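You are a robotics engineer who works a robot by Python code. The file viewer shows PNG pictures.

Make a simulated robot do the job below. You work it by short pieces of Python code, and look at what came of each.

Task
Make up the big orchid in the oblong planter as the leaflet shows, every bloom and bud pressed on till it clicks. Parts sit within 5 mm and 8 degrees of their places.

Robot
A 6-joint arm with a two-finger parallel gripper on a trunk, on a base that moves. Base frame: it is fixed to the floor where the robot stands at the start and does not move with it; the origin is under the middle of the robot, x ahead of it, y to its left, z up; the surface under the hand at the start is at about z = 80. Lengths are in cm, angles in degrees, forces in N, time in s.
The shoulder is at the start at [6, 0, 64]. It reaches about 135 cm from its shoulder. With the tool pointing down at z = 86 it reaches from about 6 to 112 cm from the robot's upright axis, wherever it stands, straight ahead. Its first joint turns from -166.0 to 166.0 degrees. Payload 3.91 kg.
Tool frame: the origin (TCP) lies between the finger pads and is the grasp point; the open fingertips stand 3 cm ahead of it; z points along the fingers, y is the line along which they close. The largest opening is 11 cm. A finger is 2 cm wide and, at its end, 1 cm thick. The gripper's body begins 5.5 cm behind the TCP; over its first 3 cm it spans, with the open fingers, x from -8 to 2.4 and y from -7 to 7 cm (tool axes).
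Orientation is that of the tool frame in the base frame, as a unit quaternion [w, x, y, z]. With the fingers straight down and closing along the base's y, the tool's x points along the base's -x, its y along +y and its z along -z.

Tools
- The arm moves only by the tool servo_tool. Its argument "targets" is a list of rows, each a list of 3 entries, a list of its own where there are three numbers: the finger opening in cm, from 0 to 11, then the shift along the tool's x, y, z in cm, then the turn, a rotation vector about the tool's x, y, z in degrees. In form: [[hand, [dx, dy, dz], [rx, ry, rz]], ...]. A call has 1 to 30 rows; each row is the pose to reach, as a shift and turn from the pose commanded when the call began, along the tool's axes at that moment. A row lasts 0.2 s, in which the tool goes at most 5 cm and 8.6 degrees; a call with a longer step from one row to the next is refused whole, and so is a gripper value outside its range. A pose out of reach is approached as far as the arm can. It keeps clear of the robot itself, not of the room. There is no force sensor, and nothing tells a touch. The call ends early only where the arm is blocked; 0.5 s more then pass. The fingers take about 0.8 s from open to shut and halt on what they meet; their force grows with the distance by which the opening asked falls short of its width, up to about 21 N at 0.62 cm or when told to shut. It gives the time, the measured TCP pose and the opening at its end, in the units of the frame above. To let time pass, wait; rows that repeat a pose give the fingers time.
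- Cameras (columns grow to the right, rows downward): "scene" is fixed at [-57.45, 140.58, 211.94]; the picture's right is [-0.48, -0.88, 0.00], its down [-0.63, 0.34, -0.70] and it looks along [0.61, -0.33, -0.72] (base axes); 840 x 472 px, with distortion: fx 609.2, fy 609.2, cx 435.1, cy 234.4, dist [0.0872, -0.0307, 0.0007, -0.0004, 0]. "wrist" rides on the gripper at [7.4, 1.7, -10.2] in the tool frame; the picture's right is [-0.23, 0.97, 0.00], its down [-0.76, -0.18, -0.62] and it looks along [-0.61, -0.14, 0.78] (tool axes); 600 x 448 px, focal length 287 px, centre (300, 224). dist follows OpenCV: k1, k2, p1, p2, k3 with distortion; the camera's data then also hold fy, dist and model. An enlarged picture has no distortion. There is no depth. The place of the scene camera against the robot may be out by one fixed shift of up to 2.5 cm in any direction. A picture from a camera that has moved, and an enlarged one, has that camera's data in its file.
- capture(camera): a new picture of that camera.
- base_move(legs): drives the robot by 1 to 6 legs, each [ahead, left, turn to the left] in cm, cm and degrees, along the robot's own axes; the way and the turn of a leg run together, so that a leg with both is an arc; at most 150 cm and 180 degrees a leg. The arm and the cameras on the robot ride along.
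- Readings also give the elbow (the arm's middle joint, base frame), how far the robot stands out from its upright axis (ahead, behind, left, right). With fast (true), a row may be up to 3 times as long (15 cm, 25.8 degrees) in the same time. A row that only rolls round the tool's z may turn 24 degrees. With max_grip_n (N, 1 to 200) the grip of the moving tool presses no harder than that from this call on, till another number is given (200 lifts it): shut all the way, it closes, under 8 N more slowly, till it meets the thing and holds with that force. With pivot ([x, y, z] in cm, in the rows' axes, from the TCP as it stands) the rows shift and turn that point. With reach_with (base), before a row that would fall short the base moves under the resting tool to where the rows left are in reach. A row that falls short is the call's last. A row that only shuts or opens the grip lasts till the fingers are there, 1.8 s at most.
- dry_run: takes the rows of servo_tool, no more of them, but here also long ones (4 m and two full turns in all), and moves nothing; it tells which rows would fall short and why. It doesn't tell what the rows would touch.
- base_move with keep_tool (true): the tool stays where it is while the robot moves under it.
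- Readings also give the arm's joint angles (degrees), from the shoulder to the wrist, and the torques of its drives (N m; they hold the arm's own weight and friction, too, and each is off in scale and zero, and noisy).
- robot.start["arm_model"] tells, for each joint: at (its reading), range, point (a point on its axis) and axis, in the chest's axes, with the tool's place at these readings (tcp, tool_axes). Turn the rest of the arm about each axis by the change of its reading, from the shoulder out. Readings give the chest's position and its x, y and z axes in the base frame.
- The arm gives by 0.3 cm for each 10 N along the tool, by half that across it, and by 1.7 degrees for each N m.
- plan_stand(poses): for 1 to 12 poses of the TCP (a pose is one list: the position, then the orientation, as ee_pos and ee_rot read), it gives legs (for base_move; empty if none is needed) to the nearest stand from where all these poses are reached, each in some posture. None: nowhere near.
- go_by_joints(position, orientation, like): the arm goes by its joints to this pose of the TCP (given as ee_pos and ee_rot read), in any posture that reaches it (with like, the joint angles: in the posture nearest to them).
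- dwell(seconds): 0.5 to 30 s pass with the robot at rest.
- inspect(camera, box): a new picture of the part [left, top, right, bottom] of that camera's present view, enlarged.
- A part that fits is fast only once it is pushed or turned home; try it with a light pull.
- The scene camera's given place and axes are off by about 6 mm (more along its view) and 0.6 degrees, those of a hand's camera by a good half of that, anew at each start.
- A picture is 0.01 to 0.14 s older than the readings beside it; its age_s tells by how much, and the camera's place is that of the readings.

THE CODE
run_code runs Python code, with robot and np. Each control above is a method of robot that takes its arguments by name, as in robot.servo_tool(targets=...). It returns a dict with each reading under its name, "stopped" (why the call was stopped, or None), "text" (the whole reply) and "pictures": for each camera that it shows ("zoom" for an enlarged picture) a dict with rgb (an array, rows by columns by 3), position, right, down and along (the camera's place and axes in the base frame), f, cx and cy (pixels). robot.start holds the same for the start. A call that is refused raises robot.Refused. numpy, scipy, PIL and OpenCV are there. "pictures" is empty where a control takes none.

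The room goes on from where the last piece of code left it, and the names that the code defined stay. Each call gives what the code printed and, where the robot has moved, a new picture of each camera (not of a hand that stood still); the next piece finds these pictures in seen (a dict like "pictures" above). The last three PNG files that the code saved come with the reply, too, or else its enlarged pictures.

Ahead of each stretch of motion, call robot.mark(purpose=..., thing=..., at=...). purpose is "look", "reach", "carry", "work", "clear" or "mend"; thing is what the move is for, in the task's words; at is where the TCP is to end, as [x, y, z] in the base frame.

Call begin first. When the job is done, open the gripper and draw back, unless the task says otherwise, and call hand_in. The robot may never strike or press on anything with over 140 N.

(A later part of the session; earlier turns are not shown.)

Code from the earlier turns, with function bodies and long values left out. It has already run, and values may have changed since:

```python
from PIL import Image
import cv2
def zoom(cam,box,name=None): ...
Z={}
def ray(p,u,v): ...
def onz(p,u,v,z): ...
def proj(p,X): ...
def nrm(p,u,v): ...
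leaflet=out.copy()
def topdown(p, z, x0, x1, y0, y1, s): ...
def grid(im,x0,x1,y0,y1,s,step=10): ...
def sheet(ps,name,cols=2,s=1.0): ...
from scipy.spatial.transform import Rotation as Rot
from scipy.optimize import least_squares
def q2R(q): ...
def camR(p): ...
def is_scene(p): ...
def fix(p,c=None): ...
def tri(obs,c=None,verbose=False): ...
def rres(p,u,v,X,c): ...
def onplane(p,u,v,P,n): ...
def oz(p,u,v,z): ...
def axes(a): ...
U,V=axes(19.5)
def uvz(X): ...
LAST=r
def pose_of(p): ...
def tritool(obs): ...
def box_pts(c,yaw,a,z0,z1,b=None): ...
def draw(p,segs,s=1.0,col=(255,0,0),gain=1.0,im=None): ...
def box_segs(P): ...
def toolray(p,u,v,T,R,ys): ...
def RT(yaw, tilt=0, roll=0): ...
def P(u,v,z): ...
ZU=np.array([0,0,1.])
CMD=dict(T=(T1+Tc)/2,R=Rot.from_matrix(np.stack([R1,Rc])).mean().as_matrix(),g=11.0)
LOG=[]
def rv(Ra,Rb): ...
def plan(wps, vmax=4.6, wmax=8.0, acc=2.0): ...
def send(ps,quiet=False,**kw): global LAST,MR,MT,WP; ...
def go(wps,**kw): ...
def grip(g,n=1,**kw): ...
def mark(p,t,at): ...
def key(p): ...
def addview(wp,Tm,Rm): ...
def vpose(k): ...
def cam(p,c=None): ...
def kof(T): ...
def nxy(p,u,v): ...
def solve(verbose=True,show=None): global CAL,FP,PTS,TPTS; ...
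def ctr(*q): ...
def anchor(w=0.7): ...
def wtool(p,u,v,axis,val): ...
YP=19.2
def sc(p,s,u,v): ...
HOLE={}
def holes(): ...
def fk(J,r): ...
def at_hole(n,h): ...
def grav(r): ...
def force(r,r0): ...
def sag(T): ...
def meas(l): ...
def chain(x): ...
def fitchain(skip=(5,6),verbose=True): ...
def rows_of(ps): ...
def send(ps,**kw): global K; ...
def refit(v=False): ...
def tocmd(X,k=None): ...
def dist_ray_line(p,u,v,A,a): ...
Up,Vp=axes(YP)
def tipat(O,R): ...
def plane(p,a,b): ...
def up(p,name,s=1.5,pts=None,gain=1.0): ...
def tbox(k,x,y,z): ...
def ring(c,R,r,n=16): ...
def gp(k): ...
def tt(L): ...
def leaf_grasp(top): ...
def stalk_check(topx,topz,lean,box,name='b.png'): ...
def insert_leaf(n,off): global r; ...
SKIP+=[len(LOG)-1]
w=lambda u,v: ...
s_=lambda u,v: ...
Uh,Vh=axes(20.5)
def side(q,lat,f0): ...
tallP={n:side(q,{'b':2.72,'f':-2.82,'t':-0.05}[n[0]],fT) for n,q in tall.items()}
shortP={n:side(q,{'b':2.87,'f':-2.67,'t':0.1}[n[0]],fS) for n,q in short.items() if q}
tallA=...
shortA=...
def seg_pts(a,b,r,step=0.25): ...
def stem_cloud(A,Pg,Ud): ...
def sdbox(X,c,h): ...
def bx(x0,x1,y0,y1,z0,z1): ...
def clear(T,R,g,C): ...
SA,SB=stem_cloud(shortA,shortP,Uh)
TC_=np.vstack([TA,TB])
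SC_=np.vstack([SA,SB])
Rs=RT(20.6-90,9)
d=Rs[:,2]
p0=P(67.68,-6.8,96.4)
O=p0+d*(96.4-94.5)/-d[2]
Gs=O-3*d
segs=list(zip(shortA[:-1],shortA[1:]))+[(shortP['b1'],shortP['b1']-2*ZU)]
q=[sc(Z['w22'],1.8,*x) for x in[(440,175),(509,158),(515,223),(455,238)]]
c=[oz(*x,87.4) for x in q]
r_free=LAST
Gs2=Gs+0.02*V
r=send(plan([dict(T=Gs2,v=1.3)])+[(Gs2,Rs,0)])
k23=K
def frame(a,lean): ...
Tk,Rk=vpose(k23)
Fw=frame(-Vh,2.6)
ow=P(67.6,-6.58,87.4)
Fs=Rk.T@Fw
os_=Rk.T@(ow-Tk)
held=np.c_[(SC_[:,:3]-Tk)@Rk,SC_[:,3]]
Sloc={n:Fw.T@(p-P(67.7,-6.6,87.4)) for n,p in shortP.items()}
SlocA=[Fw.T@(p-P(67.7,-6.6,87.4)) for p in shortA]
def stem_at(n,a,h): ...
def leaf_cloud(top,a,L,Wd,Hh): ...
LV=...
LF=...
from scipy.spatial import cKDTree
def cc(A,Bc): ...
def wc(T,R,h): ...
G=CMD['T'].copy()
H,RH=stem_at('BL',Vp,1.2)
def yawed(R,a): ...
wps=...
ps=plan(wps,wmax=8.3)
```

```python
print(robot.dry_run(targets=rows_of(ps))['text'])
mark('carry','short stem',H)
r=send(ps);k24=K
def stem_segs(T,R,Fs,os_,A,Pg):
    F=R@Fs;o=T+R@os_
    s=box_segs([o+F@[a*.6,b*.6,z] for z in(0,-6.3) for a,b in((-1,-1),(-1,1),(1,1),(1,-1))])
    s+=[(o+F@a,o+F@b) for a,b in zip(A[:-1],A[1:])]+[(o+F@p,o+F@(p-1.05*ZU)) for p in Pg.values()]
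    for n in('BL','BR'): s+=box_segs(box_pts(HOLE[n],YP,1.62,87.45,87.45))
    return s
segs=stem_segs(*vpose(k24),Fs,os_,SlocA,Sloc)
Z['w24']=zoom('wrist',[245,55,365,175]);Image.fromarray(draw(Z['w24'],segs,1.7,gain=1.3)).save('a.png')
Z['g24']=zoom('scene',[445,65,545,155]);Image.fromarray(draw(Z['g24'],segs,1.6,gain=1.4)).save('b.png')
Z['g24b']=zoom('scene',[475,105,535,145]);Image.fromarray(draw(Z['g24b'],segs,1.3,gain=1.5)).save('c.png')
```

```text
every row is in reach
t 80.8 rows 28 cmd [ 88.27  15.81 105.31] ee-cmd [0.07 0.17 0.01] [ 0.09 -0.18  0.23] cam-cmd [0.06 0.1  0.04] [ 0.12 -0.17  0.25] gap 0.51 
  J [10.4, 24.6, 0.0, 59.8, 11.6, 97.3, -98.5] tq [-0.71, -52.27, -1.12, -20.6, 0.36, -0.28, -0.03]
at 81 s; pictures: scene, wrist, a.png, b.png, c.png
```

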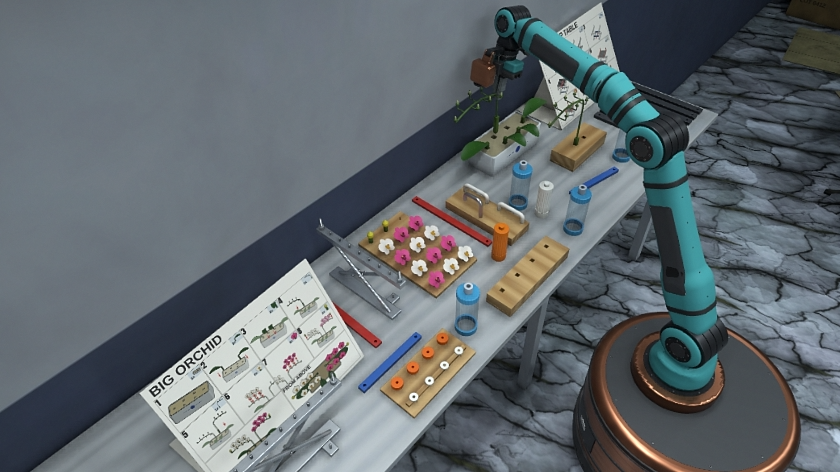

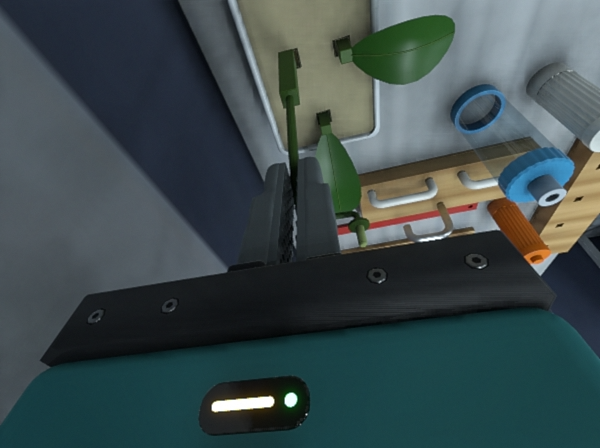

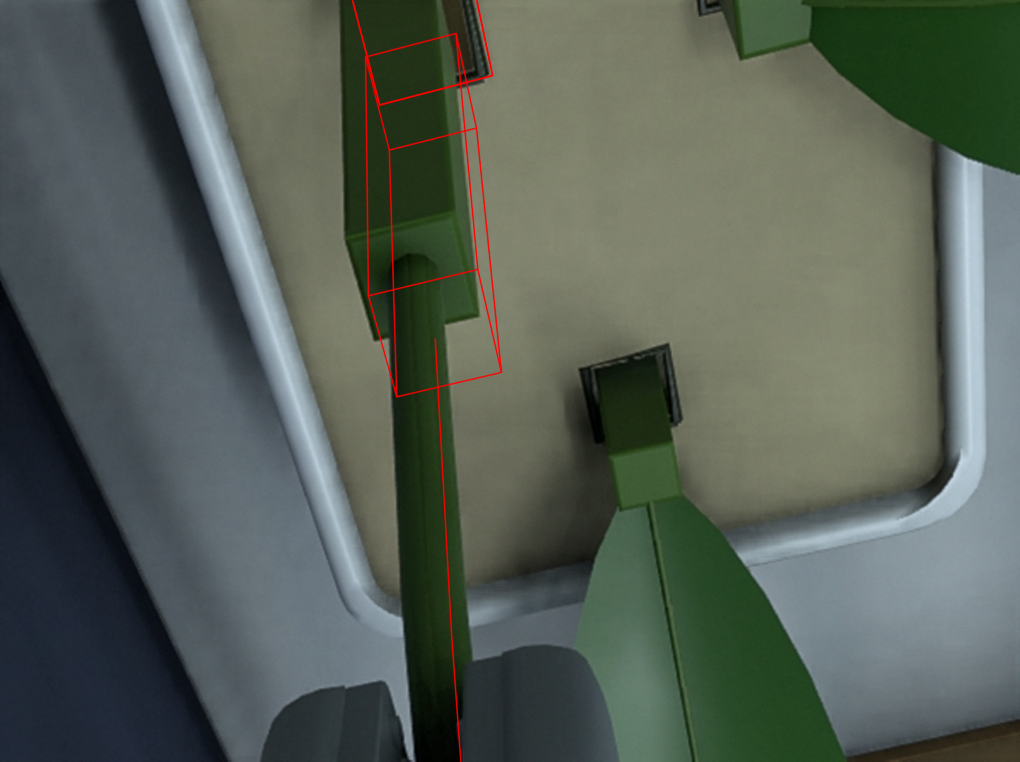

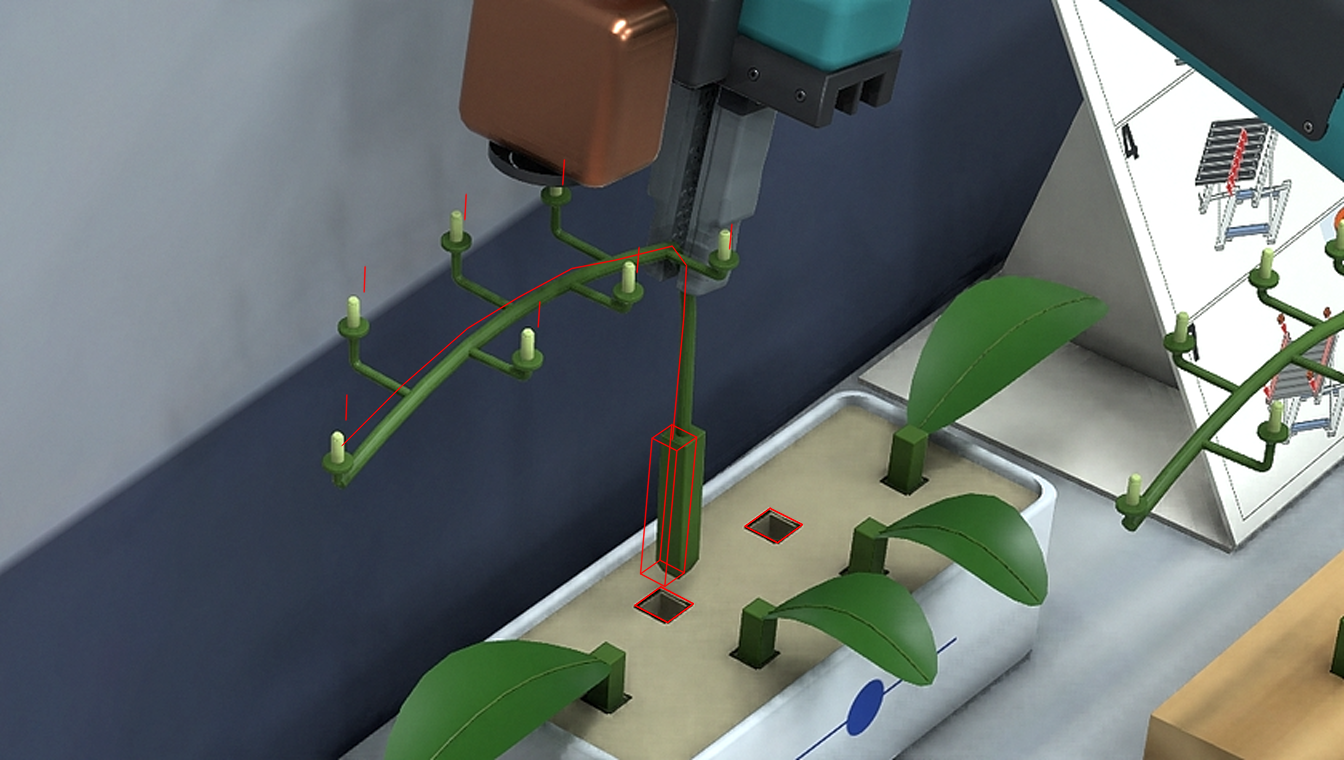

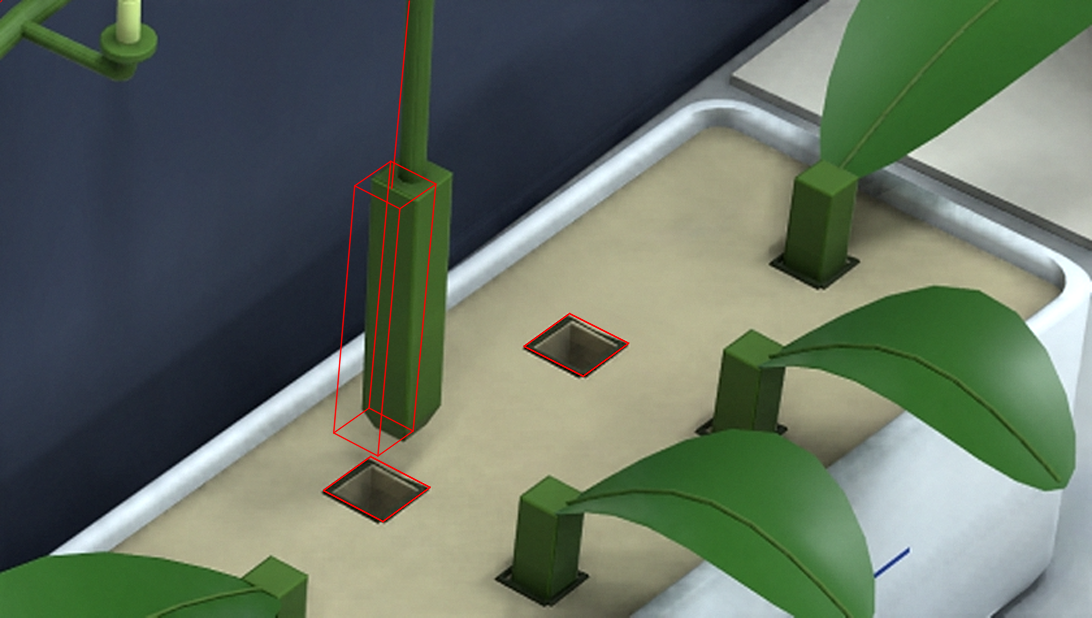

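```python
def fitpose(obs,o0,F0,prior=None):
    pre=[(cam(p),nxy(p,u,v),np.array(X,float),s) for (p,u,v),X,s in obs]
    def f(x):
        o=o0+x[:3];F=F0@Rot.from_rotvec(np.radians(x[3:])).as_matrix();r=[]
        for (c,R),xy,X,s in pre:
            q=R.T@(o+F@X-c);r.append((q[:2]-xy*q[2])/s)
        if prior is not None: r.append(x/np.array(prior))
        return np.concatenate(r)
    s=least_squares(f,np.zeros(6),loss='soft_l1',f_scale=2);x=s.x
    res=f(x)[:2*len(obs)].reshape(-1,2)*np.array([o[2] for o in obs])[:,None]
    print('fit',uvz(x[:3]),x[3:].round(2),'sd',np.sqrt(np.diag(np.linalg.inv(s.jac.T@s.jac))).round(2),'res',np.linalg.norm(res,axis=1).round(2))
    return o0+x[:3],F0@Rot.from_rotvec(np.radians(x[3:])).as_matrix()
g=lambda u,v: sc(Z['g24'],1.6,u,v);gb=lambda u,v: sc(Z['g24b'],1.3,u,v);w=lambda u,v: sc(Z['w24'],1.7,u,v)
print({n:p.round(2).tolist() for n,p in Sloc.items()})
obs=[(g(*q),Sloc[n],.1) for n,q in dict(b1=(724,233),b2=(629,265),b3=(528,332),tip=(337,436),f3=(354,300),f2=(457,215)).items()]
obs+=[(w(345,237),[-.6,-.6,0],.03),(w(455,212),[-.6,.6,0],.03),(w(479,316),[.6,.6,0],.03),(w(374,341),[.6,-.6,0],.03)]
obs+=[(gb(371,178),[.6,-.6,0],.05),(gb(452,173),[-.6,.6,0],.05),(gb(417,199),[.6,.6,0],.05),(gb(362,410),[.6,-.6,-6.1],.07),(gb(441,403),[-.6,.6,-6.1],.07)]
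Tk,Rk=vpose(k24);o,F=fitpose(obs,Tk+Rk@os_,Rk@Fs)
os2,Fs2=Rk.T@(o-Tk),Rk.T@F;print(os2,Fs2.round(3))
segs=stem_segs(Tk,Rk,Fs2,os2,SlocA,Sloc)
Z['w24b']=zoom('wrist',[255,35,335,115])
sheet([draw(Z['w24b'],segs,1.3,gain=1.3),draw(Z['g24b'],segs,1.2,gain=1.5)],'a.png')
Image.fromarray(draw(Z['g24'],segs,1.6,gain=1.4)).save('b.png')
```

```text
{'f1': [4.37, -2.78, 12.9], 'b2': [6.98, 2.76, 12.92], 'f2': [9.92, -2.78, 14.05], 'b3': [12.49, 2.76, 13.36], 'f3': [15.33, -2.78, 13.68], 'tip': [19.39, -0.01, 11.71], 'b1': [1.43, 2.72, 11.23]}
fit [ 0.08 -0.62 -0.12] [-0.04  4.26 -0.25] sd [0.01 0.02 0.02 0.33 0.15 0.35] res [0.07 0.03 0.06 0.09 0.01 0.15 0.01 0.02 0.02 0.02 0.04 0.04 0.07 0.08
 0.03]
[ 2.17390785e+00 -1.96039050e-03  9.90993160e+00] [[-0.962 -0.003 -0.272]
 [-0.004  1.     0.004]
 [ 0.272  0.005 -0.962]]
at 81 s; pictures: b.png
```

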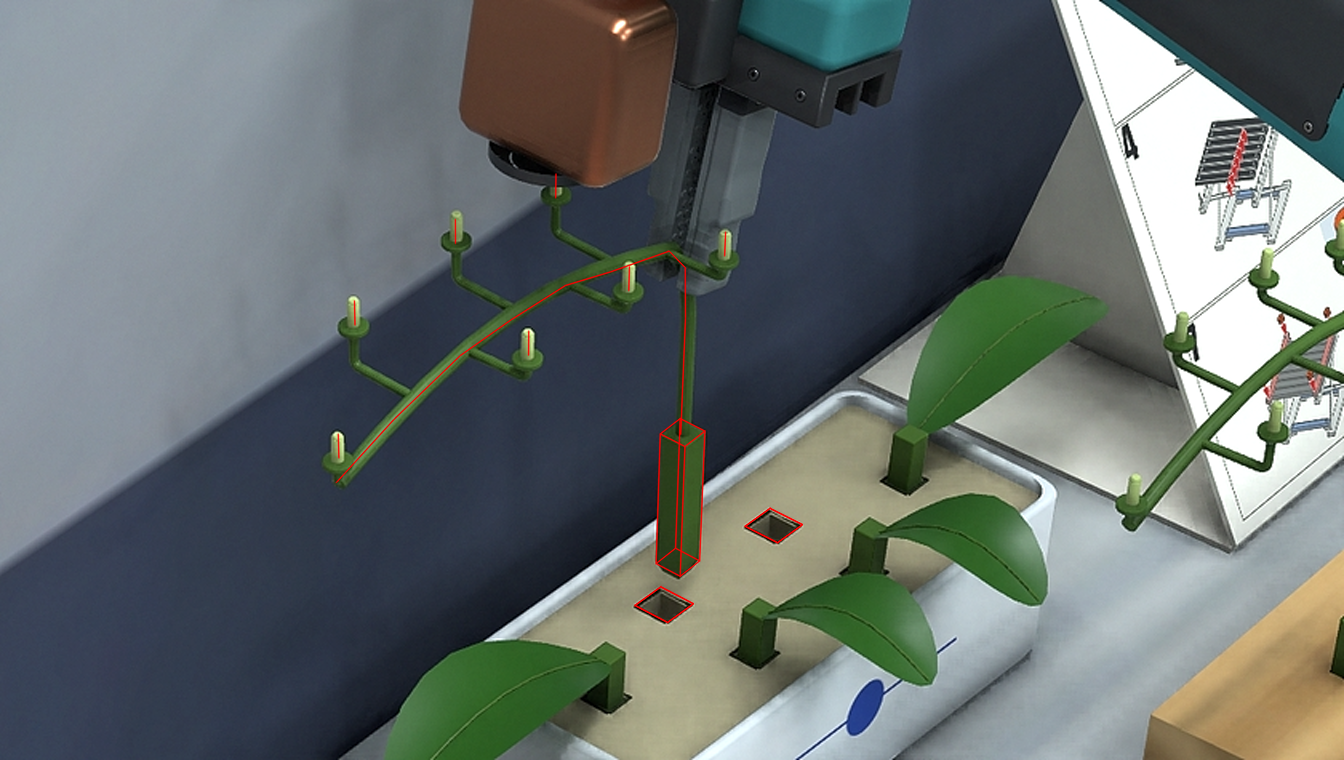

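```python
Z['w24c']=zoom('wrist',[262,38,322,83])
sheet([draw(Z['w24c'],[],1.3,gain=1.6),draw(Z['w24c'],segs,1.3,gain=1.6)],'a.png')
print(uvz(o),uvz(o+F@[0,0,-6.63]),uvz(HOLE['BL']))
```

```text
[88.3  15.83 95.19] [88.31 15.36 88.57] [88.15 16.28 87.45]
at 81 s; pictures: a.png
```

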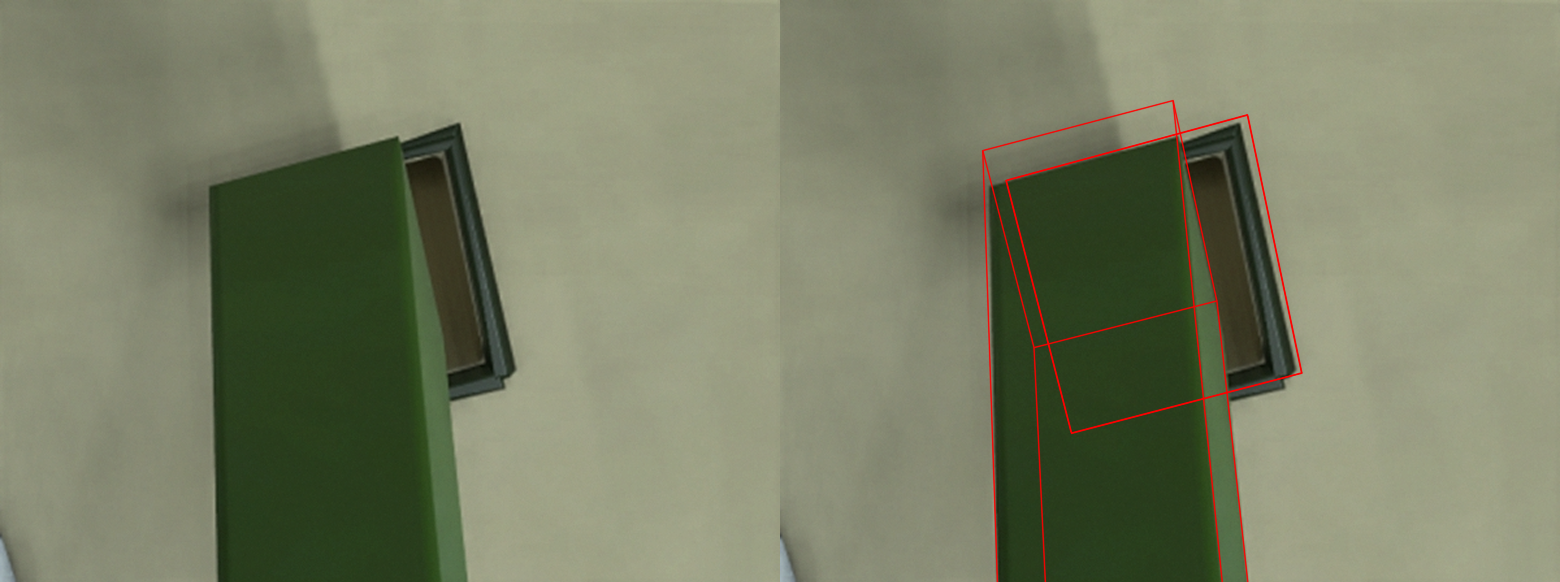

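```python
wc_=lambda u,v: sc(Z['w24c'],1.3,u,v)
for zc in(-5.9,-6.1):
    ob=obs[6:13]+[(gb(362,410),[.6,-.6,zc],.06),(gb(441,403),[-.6,.6,zc],.06),(wc_(209,186),[-.6,-.6,zc],.03),(wc_(398,137),[-.6,.6,zc],.03)]
    o3,F3=fitpose(ob,o,F,prior=[1,1,1,.7,3,.5]);print(uvz(o3),uvz(o3+F3@[0,0,-6.5]),uvz(F3[:,2]))
hc=[oz(*wc_(460,123),87.45),oz(*wc_(518,385),87.45)];hw=np.mean(hc,0)+0.81*Up;print(uvz(hw))
```

```text
fit [ 0.    0.   -0.02] [ 0.28 -0.56  0.08] sd [0.01 0.02 0.03 0.23 0.24 0.44] res [0.   0.02 0.02 0.02 0.05 0.04 0.08 0.18 0.13 0.01 0.02]
[88.31 15.83 95.17] [88.28 15.44 88.68] [0.   0.06 1.  ]
fit [-0.   -0.01  0.02] [ 0.11 -1.16  0.1 ] sd [0.01 0.02 0.02 0.22 0.23 0.44] res [0.01 0.02 0.02 0.01 0.05 0.04 0.05 0.08 0.06 0.01 0.02]
[88.3  15.82 95.21] [88.29 15.49 88.72] [0.   0.05 1.  ]
[88.2  16.34 87.45]
at 81 s; pictures: none, as the robot has not moved
```

```python
Sloc={n:F3.T@(o+F@p-o3) for n,p in Sloc.items()};SlocA=[F3.T@(o+F@p-o3) for p in SlocA]
os_,Fs=Rk.T@(o3-Tk),Rk.T@F3
dT=CMD['T']-Tk;dR=Rk.T@CMD['R']
def stem_cmd(hole,a,h,lean=0.0,FL=6.55):
    Fd=frame(a,lean);R=Fd@Fs.T;return hole+h*ZU+FL*Fd[:,2]-R@os_+dT*0.8,R@Rot.from_rotvec(0.7*Rot.from_matrix(dR).as_rotvec()).as_matrix()
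hb=(hw+HOLE['BL'])/2+0.02*V;r_free=LAST
def W_(h,**k): T,R=stem_cmd(hb,Vp,h);return dict(T=T,R=R,**k)
mark('carry','short stem',W_(-4)['T'])
r=go([W_(0.55,v=0.7,b=0.15),W_(-0.7,v=0.55),W_(-3.6,v=1.2),W_(-4.3,v=0.5)]);SKIP.append(len(LOG)-1);print(force(r,r_free));k25=K
segs=stem_segs(*vpose(K),Fs,os_,SlocA,Sloc)
Z['w25']=zoom('wrist',[245,35,365,155]);Image.fromarray(draw(Z['w25'],segs,1.5,gain=1.3)).save('a.png')
Z['g25']=zoom('scene',[445,75,545,155]);Image.fromarray(draw(Z['g25'],segs,1.6,gain=1.4)).save('b.png')
```

```text
t 82.8 rows 9 cmd [88.14 15.83 99.8 ] ee-cmd [-0.1  -0.01  0.37] [ 0.15 -0.25 -0.06] cam-cmd [-0.03  0.07  0.3 ] [ 0.08 -0.18  0.03] gap 0.51 
  J [11.2, 23.9, 0.0, 66.7, 14.5, 92.0, -101.0] tq [0.02, -45.47, -1.35, -17.52, -0.09, -0.15, 0.02]
(array([-1.8,  1.1,  6.8]), array([ 0.7,  6.4, -0.2,  3.4, -0.4,  0.1,  0. ]))
at 83 s; pictures: scene, wrist, a.png, b.png
```

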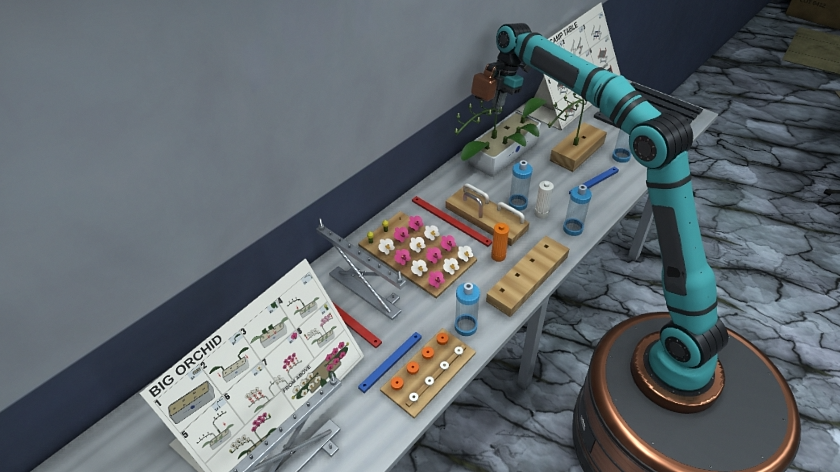

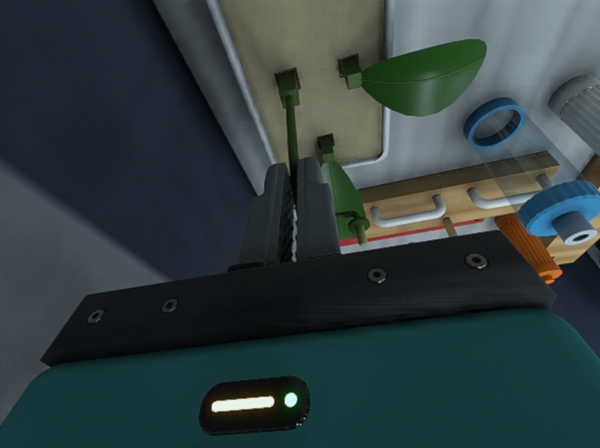

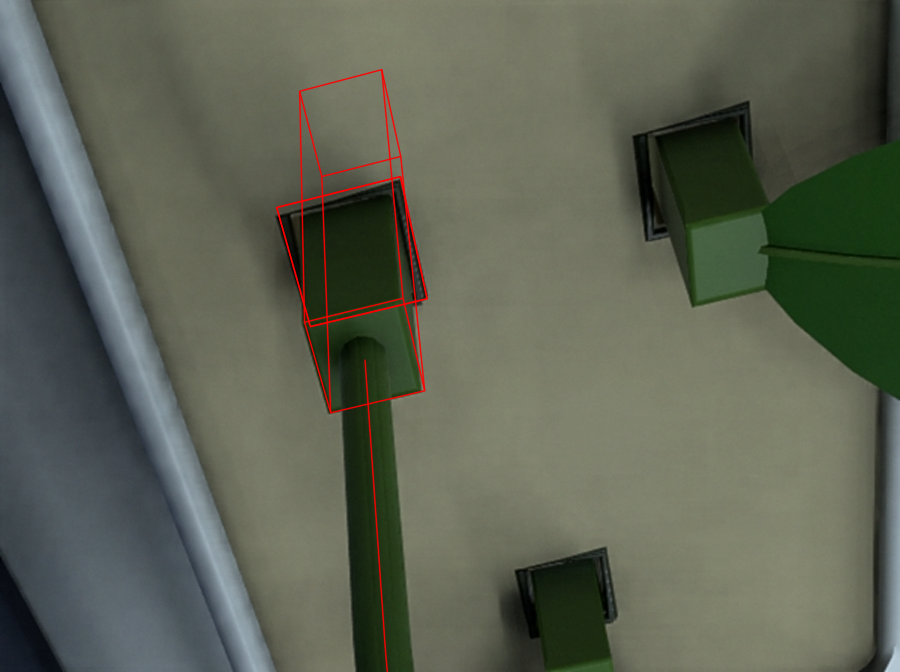

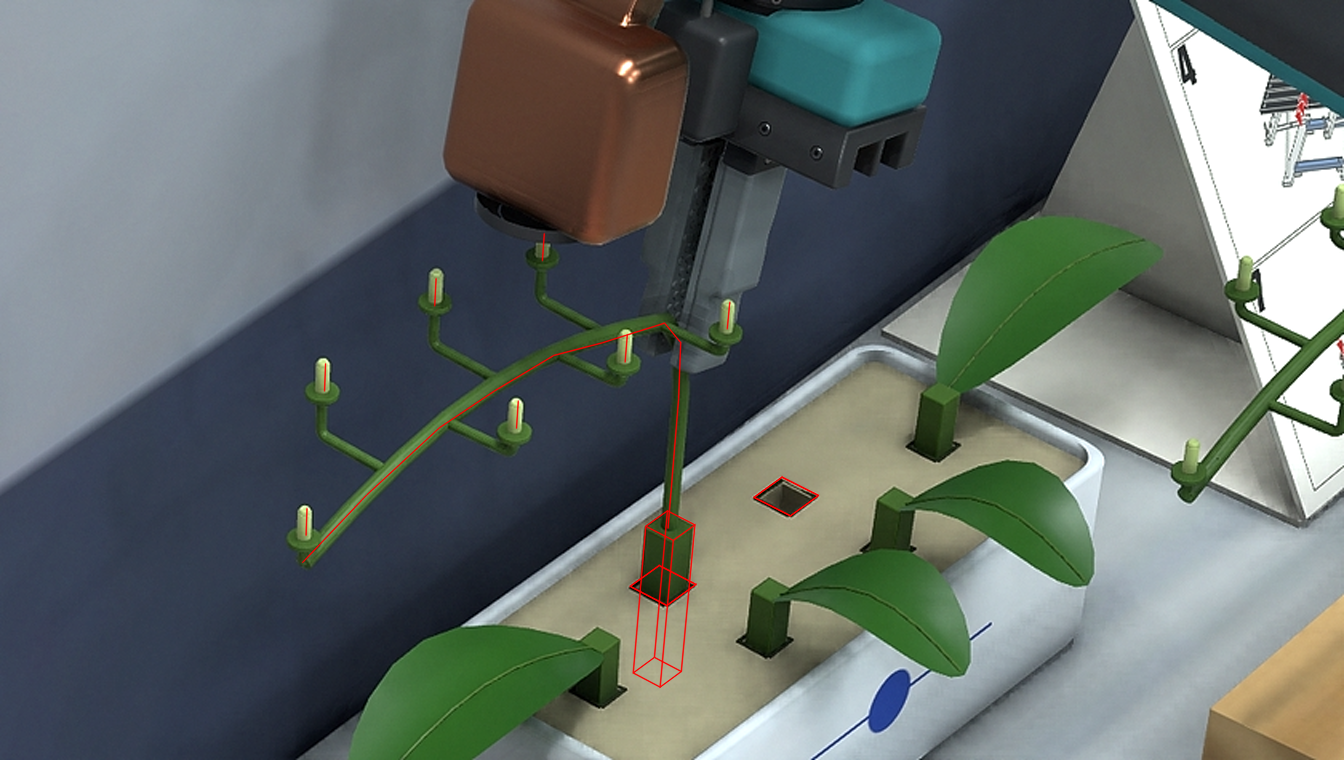

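```python
tallP['b1']=P(70.29,0.89,105.02)
tallA=[x+np.array([0,0,0])+0.08*U for x in tallA];tallP={n:(p if n=='b1' else p+0.05*U) for n,p in tallP.items()}
TA,TB=stem_cloud(tallA,tallP,Uh);TC_=np.vstack([TA,TB])
for th in(12,16,20):
  for zt in(100.3,100.8):
   for v0 in(-0.85,-0.6):
    R=RT(20.6+90,th);d=R[:,2];p0=P(67.57,v0,102.9);O=p0+d*(102.9-zt)/-d[2];T=O-3*d
    print(th,zt,v0,uvz(O),clear(T,R,1.7,TB),min(clear(T-d*h,R,1.7,TB)['finger'] for h in(0,.5,1,1.5,2,2.5,3)),min(clear(T+ZU*h,R,1.7,TB)['finger'] for h in(0,.5,1,1.5,2,2.5,3)))
```

```text
12 100.3 -0.85 [ 67.56  -0.3  100.3 ] {'finger': 0.23, 'body': 3.3, 'gopro': 1.11, 'cam': 13.02} 0.23 -0.03
12 100.3 -0.6 [ 6.756e+01 -5.000e-02  1.003e+02] {'finger': -0.01, 'body': 3.24, 'gopro': 1.14, 'cam': 12.83} -0.01 -0.24
12 100.8 -0.85 [ 67.56  -0.4  100.8 ] {'finger': 0.23, 'body': 3.79, 'gopro': 1.58, 'cam': 13.41} 0.23 0.08
12 100.8 -0.6 [ 67.56  -0.15 100.8 ] {'finger': -0.01, 'body': 3.74, 'gopro': 1.59, 'cam': 13.22} -0.01 -0.17
16 100.3 -0.85 [ 6.756e+01 -1.000e-01  1.003e+02] {'finger': 0.28, 'body': 3.62, 'gopro': 1.56, 'cam': 13.16} 0.28 -0.16
16 100.3 -0.6 [ 67.56   0.15 100.3 ] {'finger': 0.04, 'body': 3.54, 'gopro': 1.55, 'cam': 12.96} 0.04 -0.32
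16 100.8 -0.85 [ 67.56  -0.25 100.8 ] {'finger': 0.28, 'body': 4.13, 'gopro': 2.07, 'cam': 13.56} 0.28 -0.05
16 100.8 -0.6 [ 67.56   0.   100.8 ] {'finger': 0.04, 'body': 4.05, 'gopro': 2.04, 'cam': 13.36} 0.04 -0.19
20 100.3 -0.85 [6.755e+01 1.000e-01 1.003e+02] {'finger': 0.32, 'body': 3.95, 'gopro': 2.04, 'cam': 13.29} 0.32 -0.24
20 100.3 -0.6 [ 67.55   0.35 100.3 ] {'finger': 0.08, 'body': 3.85, 'gopro': 2.0, 'cam': 13.08} 0.08 -0.47
20 100.8 -0.85 [ 6.756e+01 -9.000e-02  1.008e+02] {'finger': 0.32, 'body': 4.47, 'gopro': 2.57, 'cam': 13.69} 0.32 -0.09
20 100.8 -0.6 [ 67.56   0.16 100.8 ] {'finger': 0.08, 'body': 4.37, 'gopro': 2.51, 'cam': 13.48} 0.08 -0.31
at 83 s; pictures: none, as the robot has not moved
```

```python
Rt=RT(20.6+90,12);d=Rt[:,2];p0=P(67.57,-0.9,102.9);O=p0+d*(102.9-100.3)/-d[2];Gt=O-3*d
oS,FS=vpose(k25)[0]+vpose(k25)[1]@os_,vpose(k25)[1]@Fs
SA2,SB2=stem_cloud([oS+FS@p for p in SlocA],{n:oS+FS@p for n,p in Sloc.items()},Up);SP_=np.vstack([SA2,SB2])
T=CMD['T'].copy();zt=CMD['R'][:,2].copy()
mark('clear','short stem',T-5*zt)
send([(T+0.3*ZU,CMD['R'],1.7)],quiet=True);SKIP+=[len(LOG)-1]
wps=[dict(T=T+0.3*ZU-5.5*zt,v=3,b=1.5),dict(T=P(79,3,111.5),R=Rt,b=6),dict(T=Gt-8.5*d,b=2.5),dict(T=Gt-4.0*d,v=3)]
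ps=plan(wps)
print([(min(clear(T_,R,g,TC_).values()),min(clear(T_,R,g,SB2).values())) for T_,R,g in ps])
mark('reach','tall stem',Gt)
r=send(ps);k26=K
Z['w26']=zoom('wrist',[215,20,395,230])
segs=list(zip(tallA[:-1],tallA[1:]))+[(p,p-2*ZU) for p in tallP.values()]
Image.fromarray(draw(Z['w26'],segs,1.8,gain=1.3)).save('a.png')
Z['g26']=zoom('scene',[445,75,545,155]);up(Z['g26'],'b.png',1.6,gain=1.3)
```

```text
[(11.55, 0.46), (12.0, 1.48), (11.94, 3.77), (10.3, 7.31), (9.33, 11.03), (6.86, 14.86), (4.51, 18.23), (3.69, 20.99), (3.54, 23.18), (1.53, 21.67), (0.86, 20.82)]
t 86.3 rows 11 cmd [ 67.59  -1.8  107.15] ee-cmd [-0.1  -0.01 -0.03] [ 0.16 -0.52  0.27] cam-cmd [-0.09 -0.07 -0.01] [-0.01 -0.32  0.17] gap 1.69 
  J [28.4, 9.8, 0.0, 79.0, 11.0, 97.0, -118.5] tq [0.15, -38.11, -1.37, -21.05, 0.34, -0.14, -0.14]
at 86 s; pictures: scene, wrist, a.png, b.png
```

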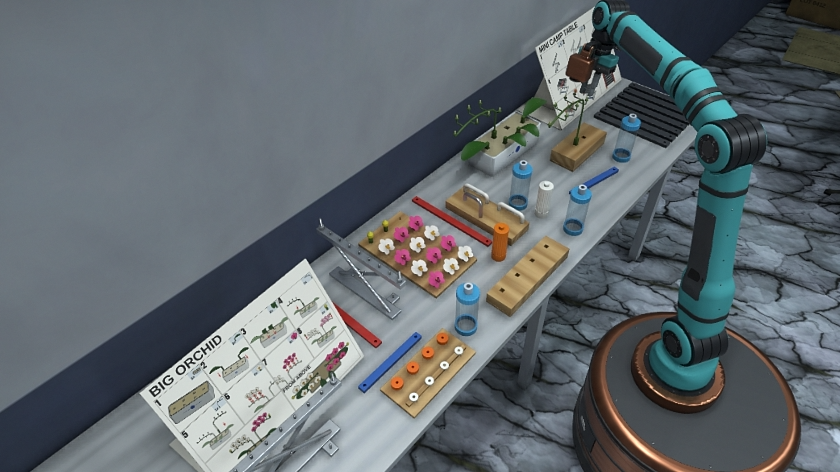

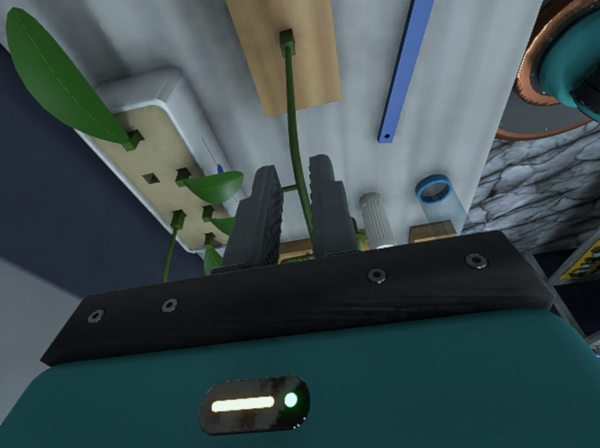

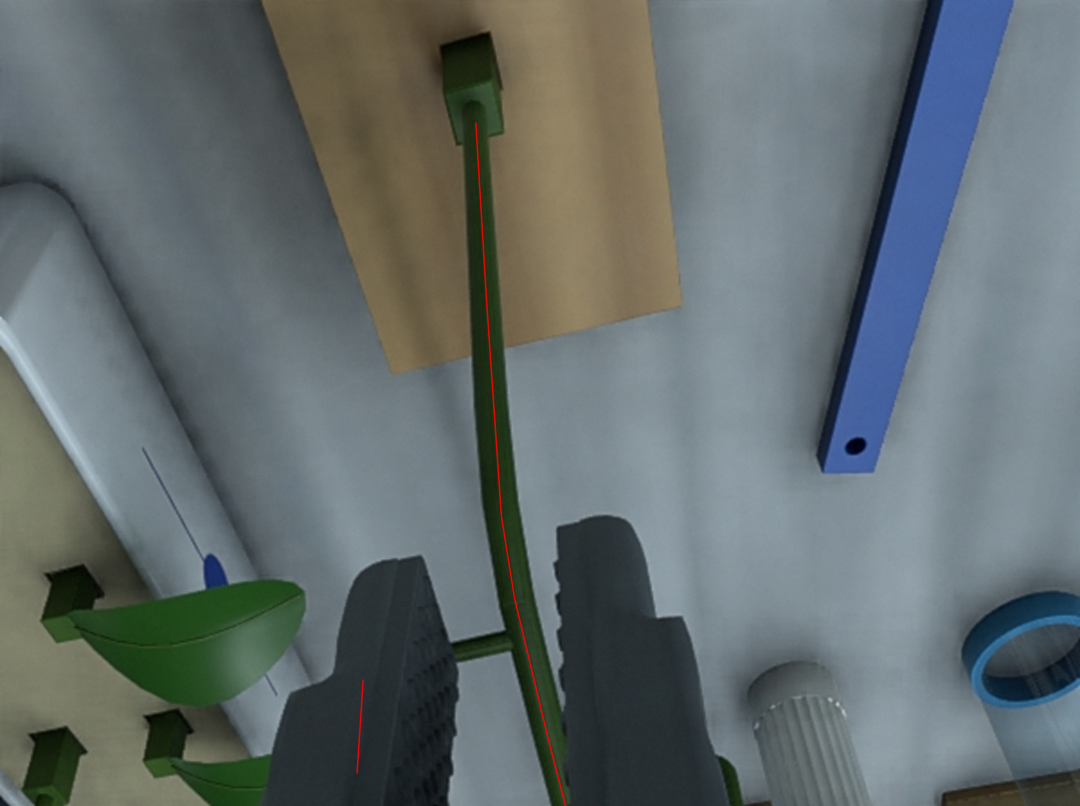

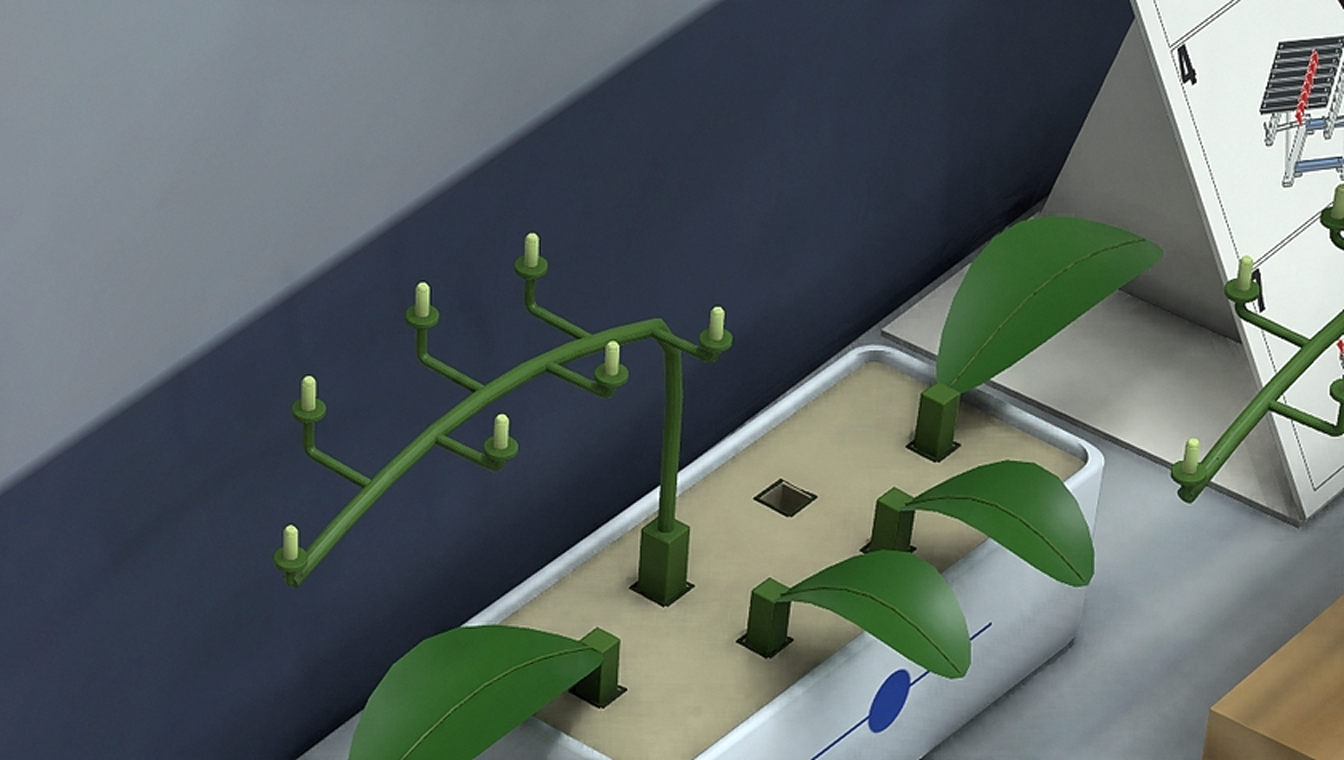

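```python
im=cv2.resize(np.clip(leaflet[790:960,170:400]*1.4,0,255).astype(np.uint8),None,fx=5,fy=5,interpolation=cv2.INTER_CUBIC);Image.fromarray(im).save('a.png')
q=[sc(Z['w26'],1.8,*x) for x in[(445,95),(497,81),(504,132),(457,145)]]
c=[oz(*x,87.4) for x in q];print([uvz(x).tolist() for x in c],uvz(np.mean(c,0)))
print('branch',uvz(tri([sc(Z['w26'],1.8,512,642),s_(512,229)],verbose=True)),uvz(oz(*sc(Z['w26'],1.8,490,647),102.9)))
```

```text
[[68.13, -1.99, 87.4], [66.9, -2.01, 87.4], [66.97, -0.93, 87.4], [68.13, -0.9, 87.4]] [67.53 -1.46 87.4 ]
[ 63.66  23.31 103.  ] [0.058, 0.116]
branch [ 67.79   0.72 103.  ] [ 68.12   0.8  102.9 ]
at 86 s; pictures: a.png
```

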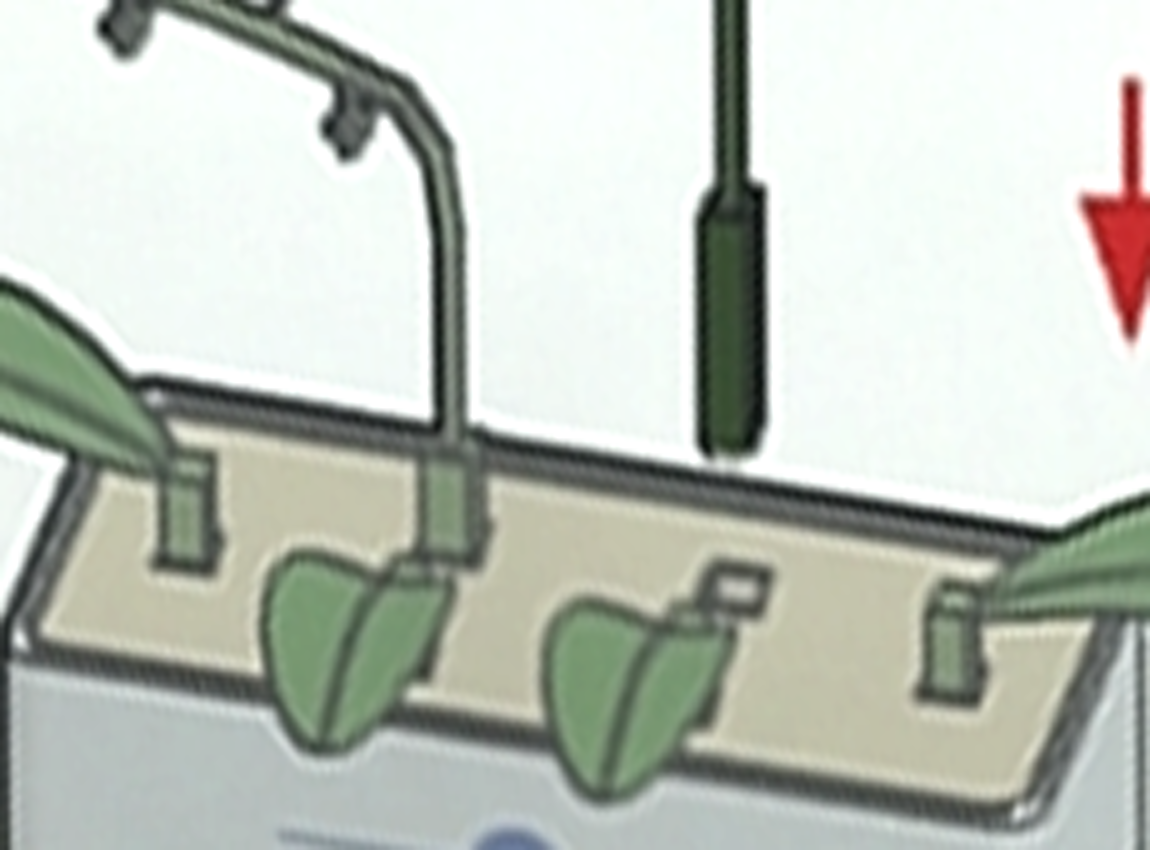

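```python
r_free=LAST;Gt2=Gt+0.15*V+0.06*U
mark('reach','tall stem',Gt2)
r=send(plan([dict(T=Gt2,v=1.4)])+[(Gt2,Rt,0)]);print(force(r,r_free));k27=K
Z['w27']=zoom('wrist',[235,20,365,210]);up(Z['w27'],'a.png',1.6,gain=1.3)
Tk,Rk=vpose(k27)
Fw=frame(Vh,1.8);ow=P(67.55,-1.42,87.4)
Fs=Rk.T@Fw;os_=Rk.T@(ow-Tk);print(os_,Fs.round(3))
held=np.c_[(TC_[:,:3]-Tk)@Rk,TC_[:,3]]
Tloc={n:Fw.T@(p-ow) for n,p in tallP.items()};TlocA=[Fw.T@(p-ow) for p in tallA]
G=CMD['T'].copy();H,RH=stem_at('BR',-Vp,1.4);print(uvz(H))
BOT=np.array(seg_pts(P(67.1,30.3,81),P(67.1,30.3,94),3.2))
wps=[dict(T=G+4.5*Fw[:,2],v=2.0,b=1),dict(T=P(68,-0.5,113),R=yawed(Rt,-12),b=3),dict(T=P(72.5,3,116),R=yawed(Rt,-60),b=3),dict(T=P(75.5,6,116.3),R=yawed(Rt,-115),b=3),dict(T=P(81,8.5,116.3),R=yawed(Rt,-152),b=3),dict(T=H+3.5*ZU,R=RH,b=2),dict(T=H)]
ps=plan(wps,wmax=8.4)
for T_,R,g in ps:
    h=wc(T_,R,held);print(uvz(T_),'short',cc(h,SP_),'leaves',cc(h,LV),'leaflet',cc(h,LF),'umax',round((h[:,:3]@U).max(),1),'foot z',round(h[:,2].min(),1),min(clear(T_,R,.5,SP_).values()))
print(len(ps),robot.dry_run(targets=rows_of(ps[:30]))['text'])
```

```text
t 87.9 rows 5 cmd [ 67.63  -0.82 103.23] ee-cmd [-0.17 -0.04 -0.01] [ 0.26 -0.17  0.25] cam-cmd [-0.14 -0.05 -0.06] [ 0.27 -0.31  0.19] gap 0.53 
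  J [27.6, 9.0, 0.0, 84.0, 10.9, 92.4, -118.6] tq [0.2, -36.74, -1.15, -22.17, 0.58, -0.17, -0.15]
(array([-2.7,  1.3, -0.9]), array([ 0.1,  0.6,  0.2, -1. ,  0.2, -0. , -0. ]))
[ 3.89435710e+00 -5.82999266e-03  1.53196246e+01] [[-0.97   0.002 -0.243]
 [ 0.003  1.    -0.004]
 [ 0.243 -0.004 -0.97 ]]
[ 88.18   9.23 111.29]
[ 67.63  -0.78 104.44] short 16.2 leaves 12.0 leaflet 13.1 umax 71.0 foot z 82.0 18.85
[ 67.63  -0.72 106.37] short 16.9 leaves 11.8 leaflet 13.5 umax 71.0 foot z 83.9 19.91
[ 67.68  -0.66 108.39] short 17.5 leaves 11.8 leaflet 14.2 umax 71.1 foot z 85.9 20.94
[ 67.89  -0.54 111.03] short 17.2 leaves 11.6 leaflet 15.2 umax 72.7 foot z 88.6 21.95
[ 68.46  -0.12 112.67] short 15.5 leaves 11.0 leaflet 15.8 umax 75.0 foot z 90.2 22.09
[ 69.15   0.4  113.61] short 14.0 leaves 10.2 leaflet 16.0 umax 77.3 foot z 91.1 21.92
[ 69.89   0.97 114.25] short 13.2 leaves 9.4 leaflet 16.2 umax 80.5 foot z 91.8 21.74
[ 70.65   1.56 114.76] short 13.1 leaves 8.5 leaflet 16.3 umax 83.6 foot z 92.3 21.65
[ 71.35   2.12 115.19] short 13.5 leaves 7.7 leaflet 16.5 umax 86.3 foot z 92.7 21.7
[ 71.99   2.66 115.53] short 14.0 leaves 7.0 leaflet 16.7 umax 88.7 foot z 93.0 21.64
[ 72.58   3.17 115.78] short 15.0 leaves 6.4 leaflet 16.9 umax 90.7 foot z 93.3 21.05
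[ 73.12   3.66 115.97] short 16.4 leaves 5.7 leaflet 17.0 umax 92.3 foot z 93.5 20.51
[ 73.62   4.13 116.09] short 17.0 leaves 5.2 leaflet 17.2 umax 93.5 foot z 93.6 20.03
[ 74.08   4.58 116.16] short 16.3 leaves 4.6 leaflet 17.2 umax 94.3 foot z 93.7 19.6
[ 74.57   5.03 116.2 ] short 15.6 leaves 4.0 leaflet 15.6 umax 94.7 foot z 93.7 19.17
[ 75.16   5.49 116.23] short 14.8 leaves 3.4 leaflet 13.9 umax 94.8 foot z 93.8 18.75
[ 75.85   5.97 116.26] short 13.9 leaves 2.8 leaflet 12.3 umax 94.6 foot z 93.8 18.3
[ 76.68   6.46 116.29] short 13.0 leaves 2.2 leaflet 11.0 umax 94.2 foot z 93.8 17.68
[ 77.67   6.98 116.3 ] short 11.9 leaves 1.8 leaflet 10.1 umax 93.7 foot z 93.8 16.91
[ 78.86   7.52 116.29] short 10.7 leaves 1.5 leaflet 9.4 umax 93.0 foot z 93.8 16.12
[ 80.19   8.01 116.23] short 9.5 leaves 1.4 leaflet 9.1 umax 92.2 foot z 93.7 15.39
[ 81.69   8.42 116.07] short 8.5 leaves 1.6 leaflet 9.0 umax 91.9 foot z 93.6 14.73
[ 83.4    8.74 115.79] short 7.7 leaves 2.1 leaflet 9.0 umax 91.7 foot z 93.3 14.2
[ 85.35   8.94 115.38] short 6.8 leaves 2.3 leaflet 9.1 umax 91.7 foot z 92.9 13.88
[ 87.29   9.14 114.79] short 6.3 leaves 3.1 leaflet 9.1 umax 91.5 foot z 92.3 13.47
[ 88.18   9.23 112.51] short 6.2 leaves 3.1 leaflet 7.5 umax 91.5 foot z 90.0 11.76
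[ 88.18   9.23 111.29] short 5.8 leaves 3.1 leaflet 6.7 umax 91.5 foot z 88.8 10.94
27 would fall short: row 26, 27 (row 26: joint 5 at its end (1 is at the shoulder); short by 1.0 cm and 159.0 degrees; another posture of the arm reaches the last pose; with reach_with the robot looks for a place from which the rows are in reach)
at 88 s; pictures: scene, wrist, a.png
```

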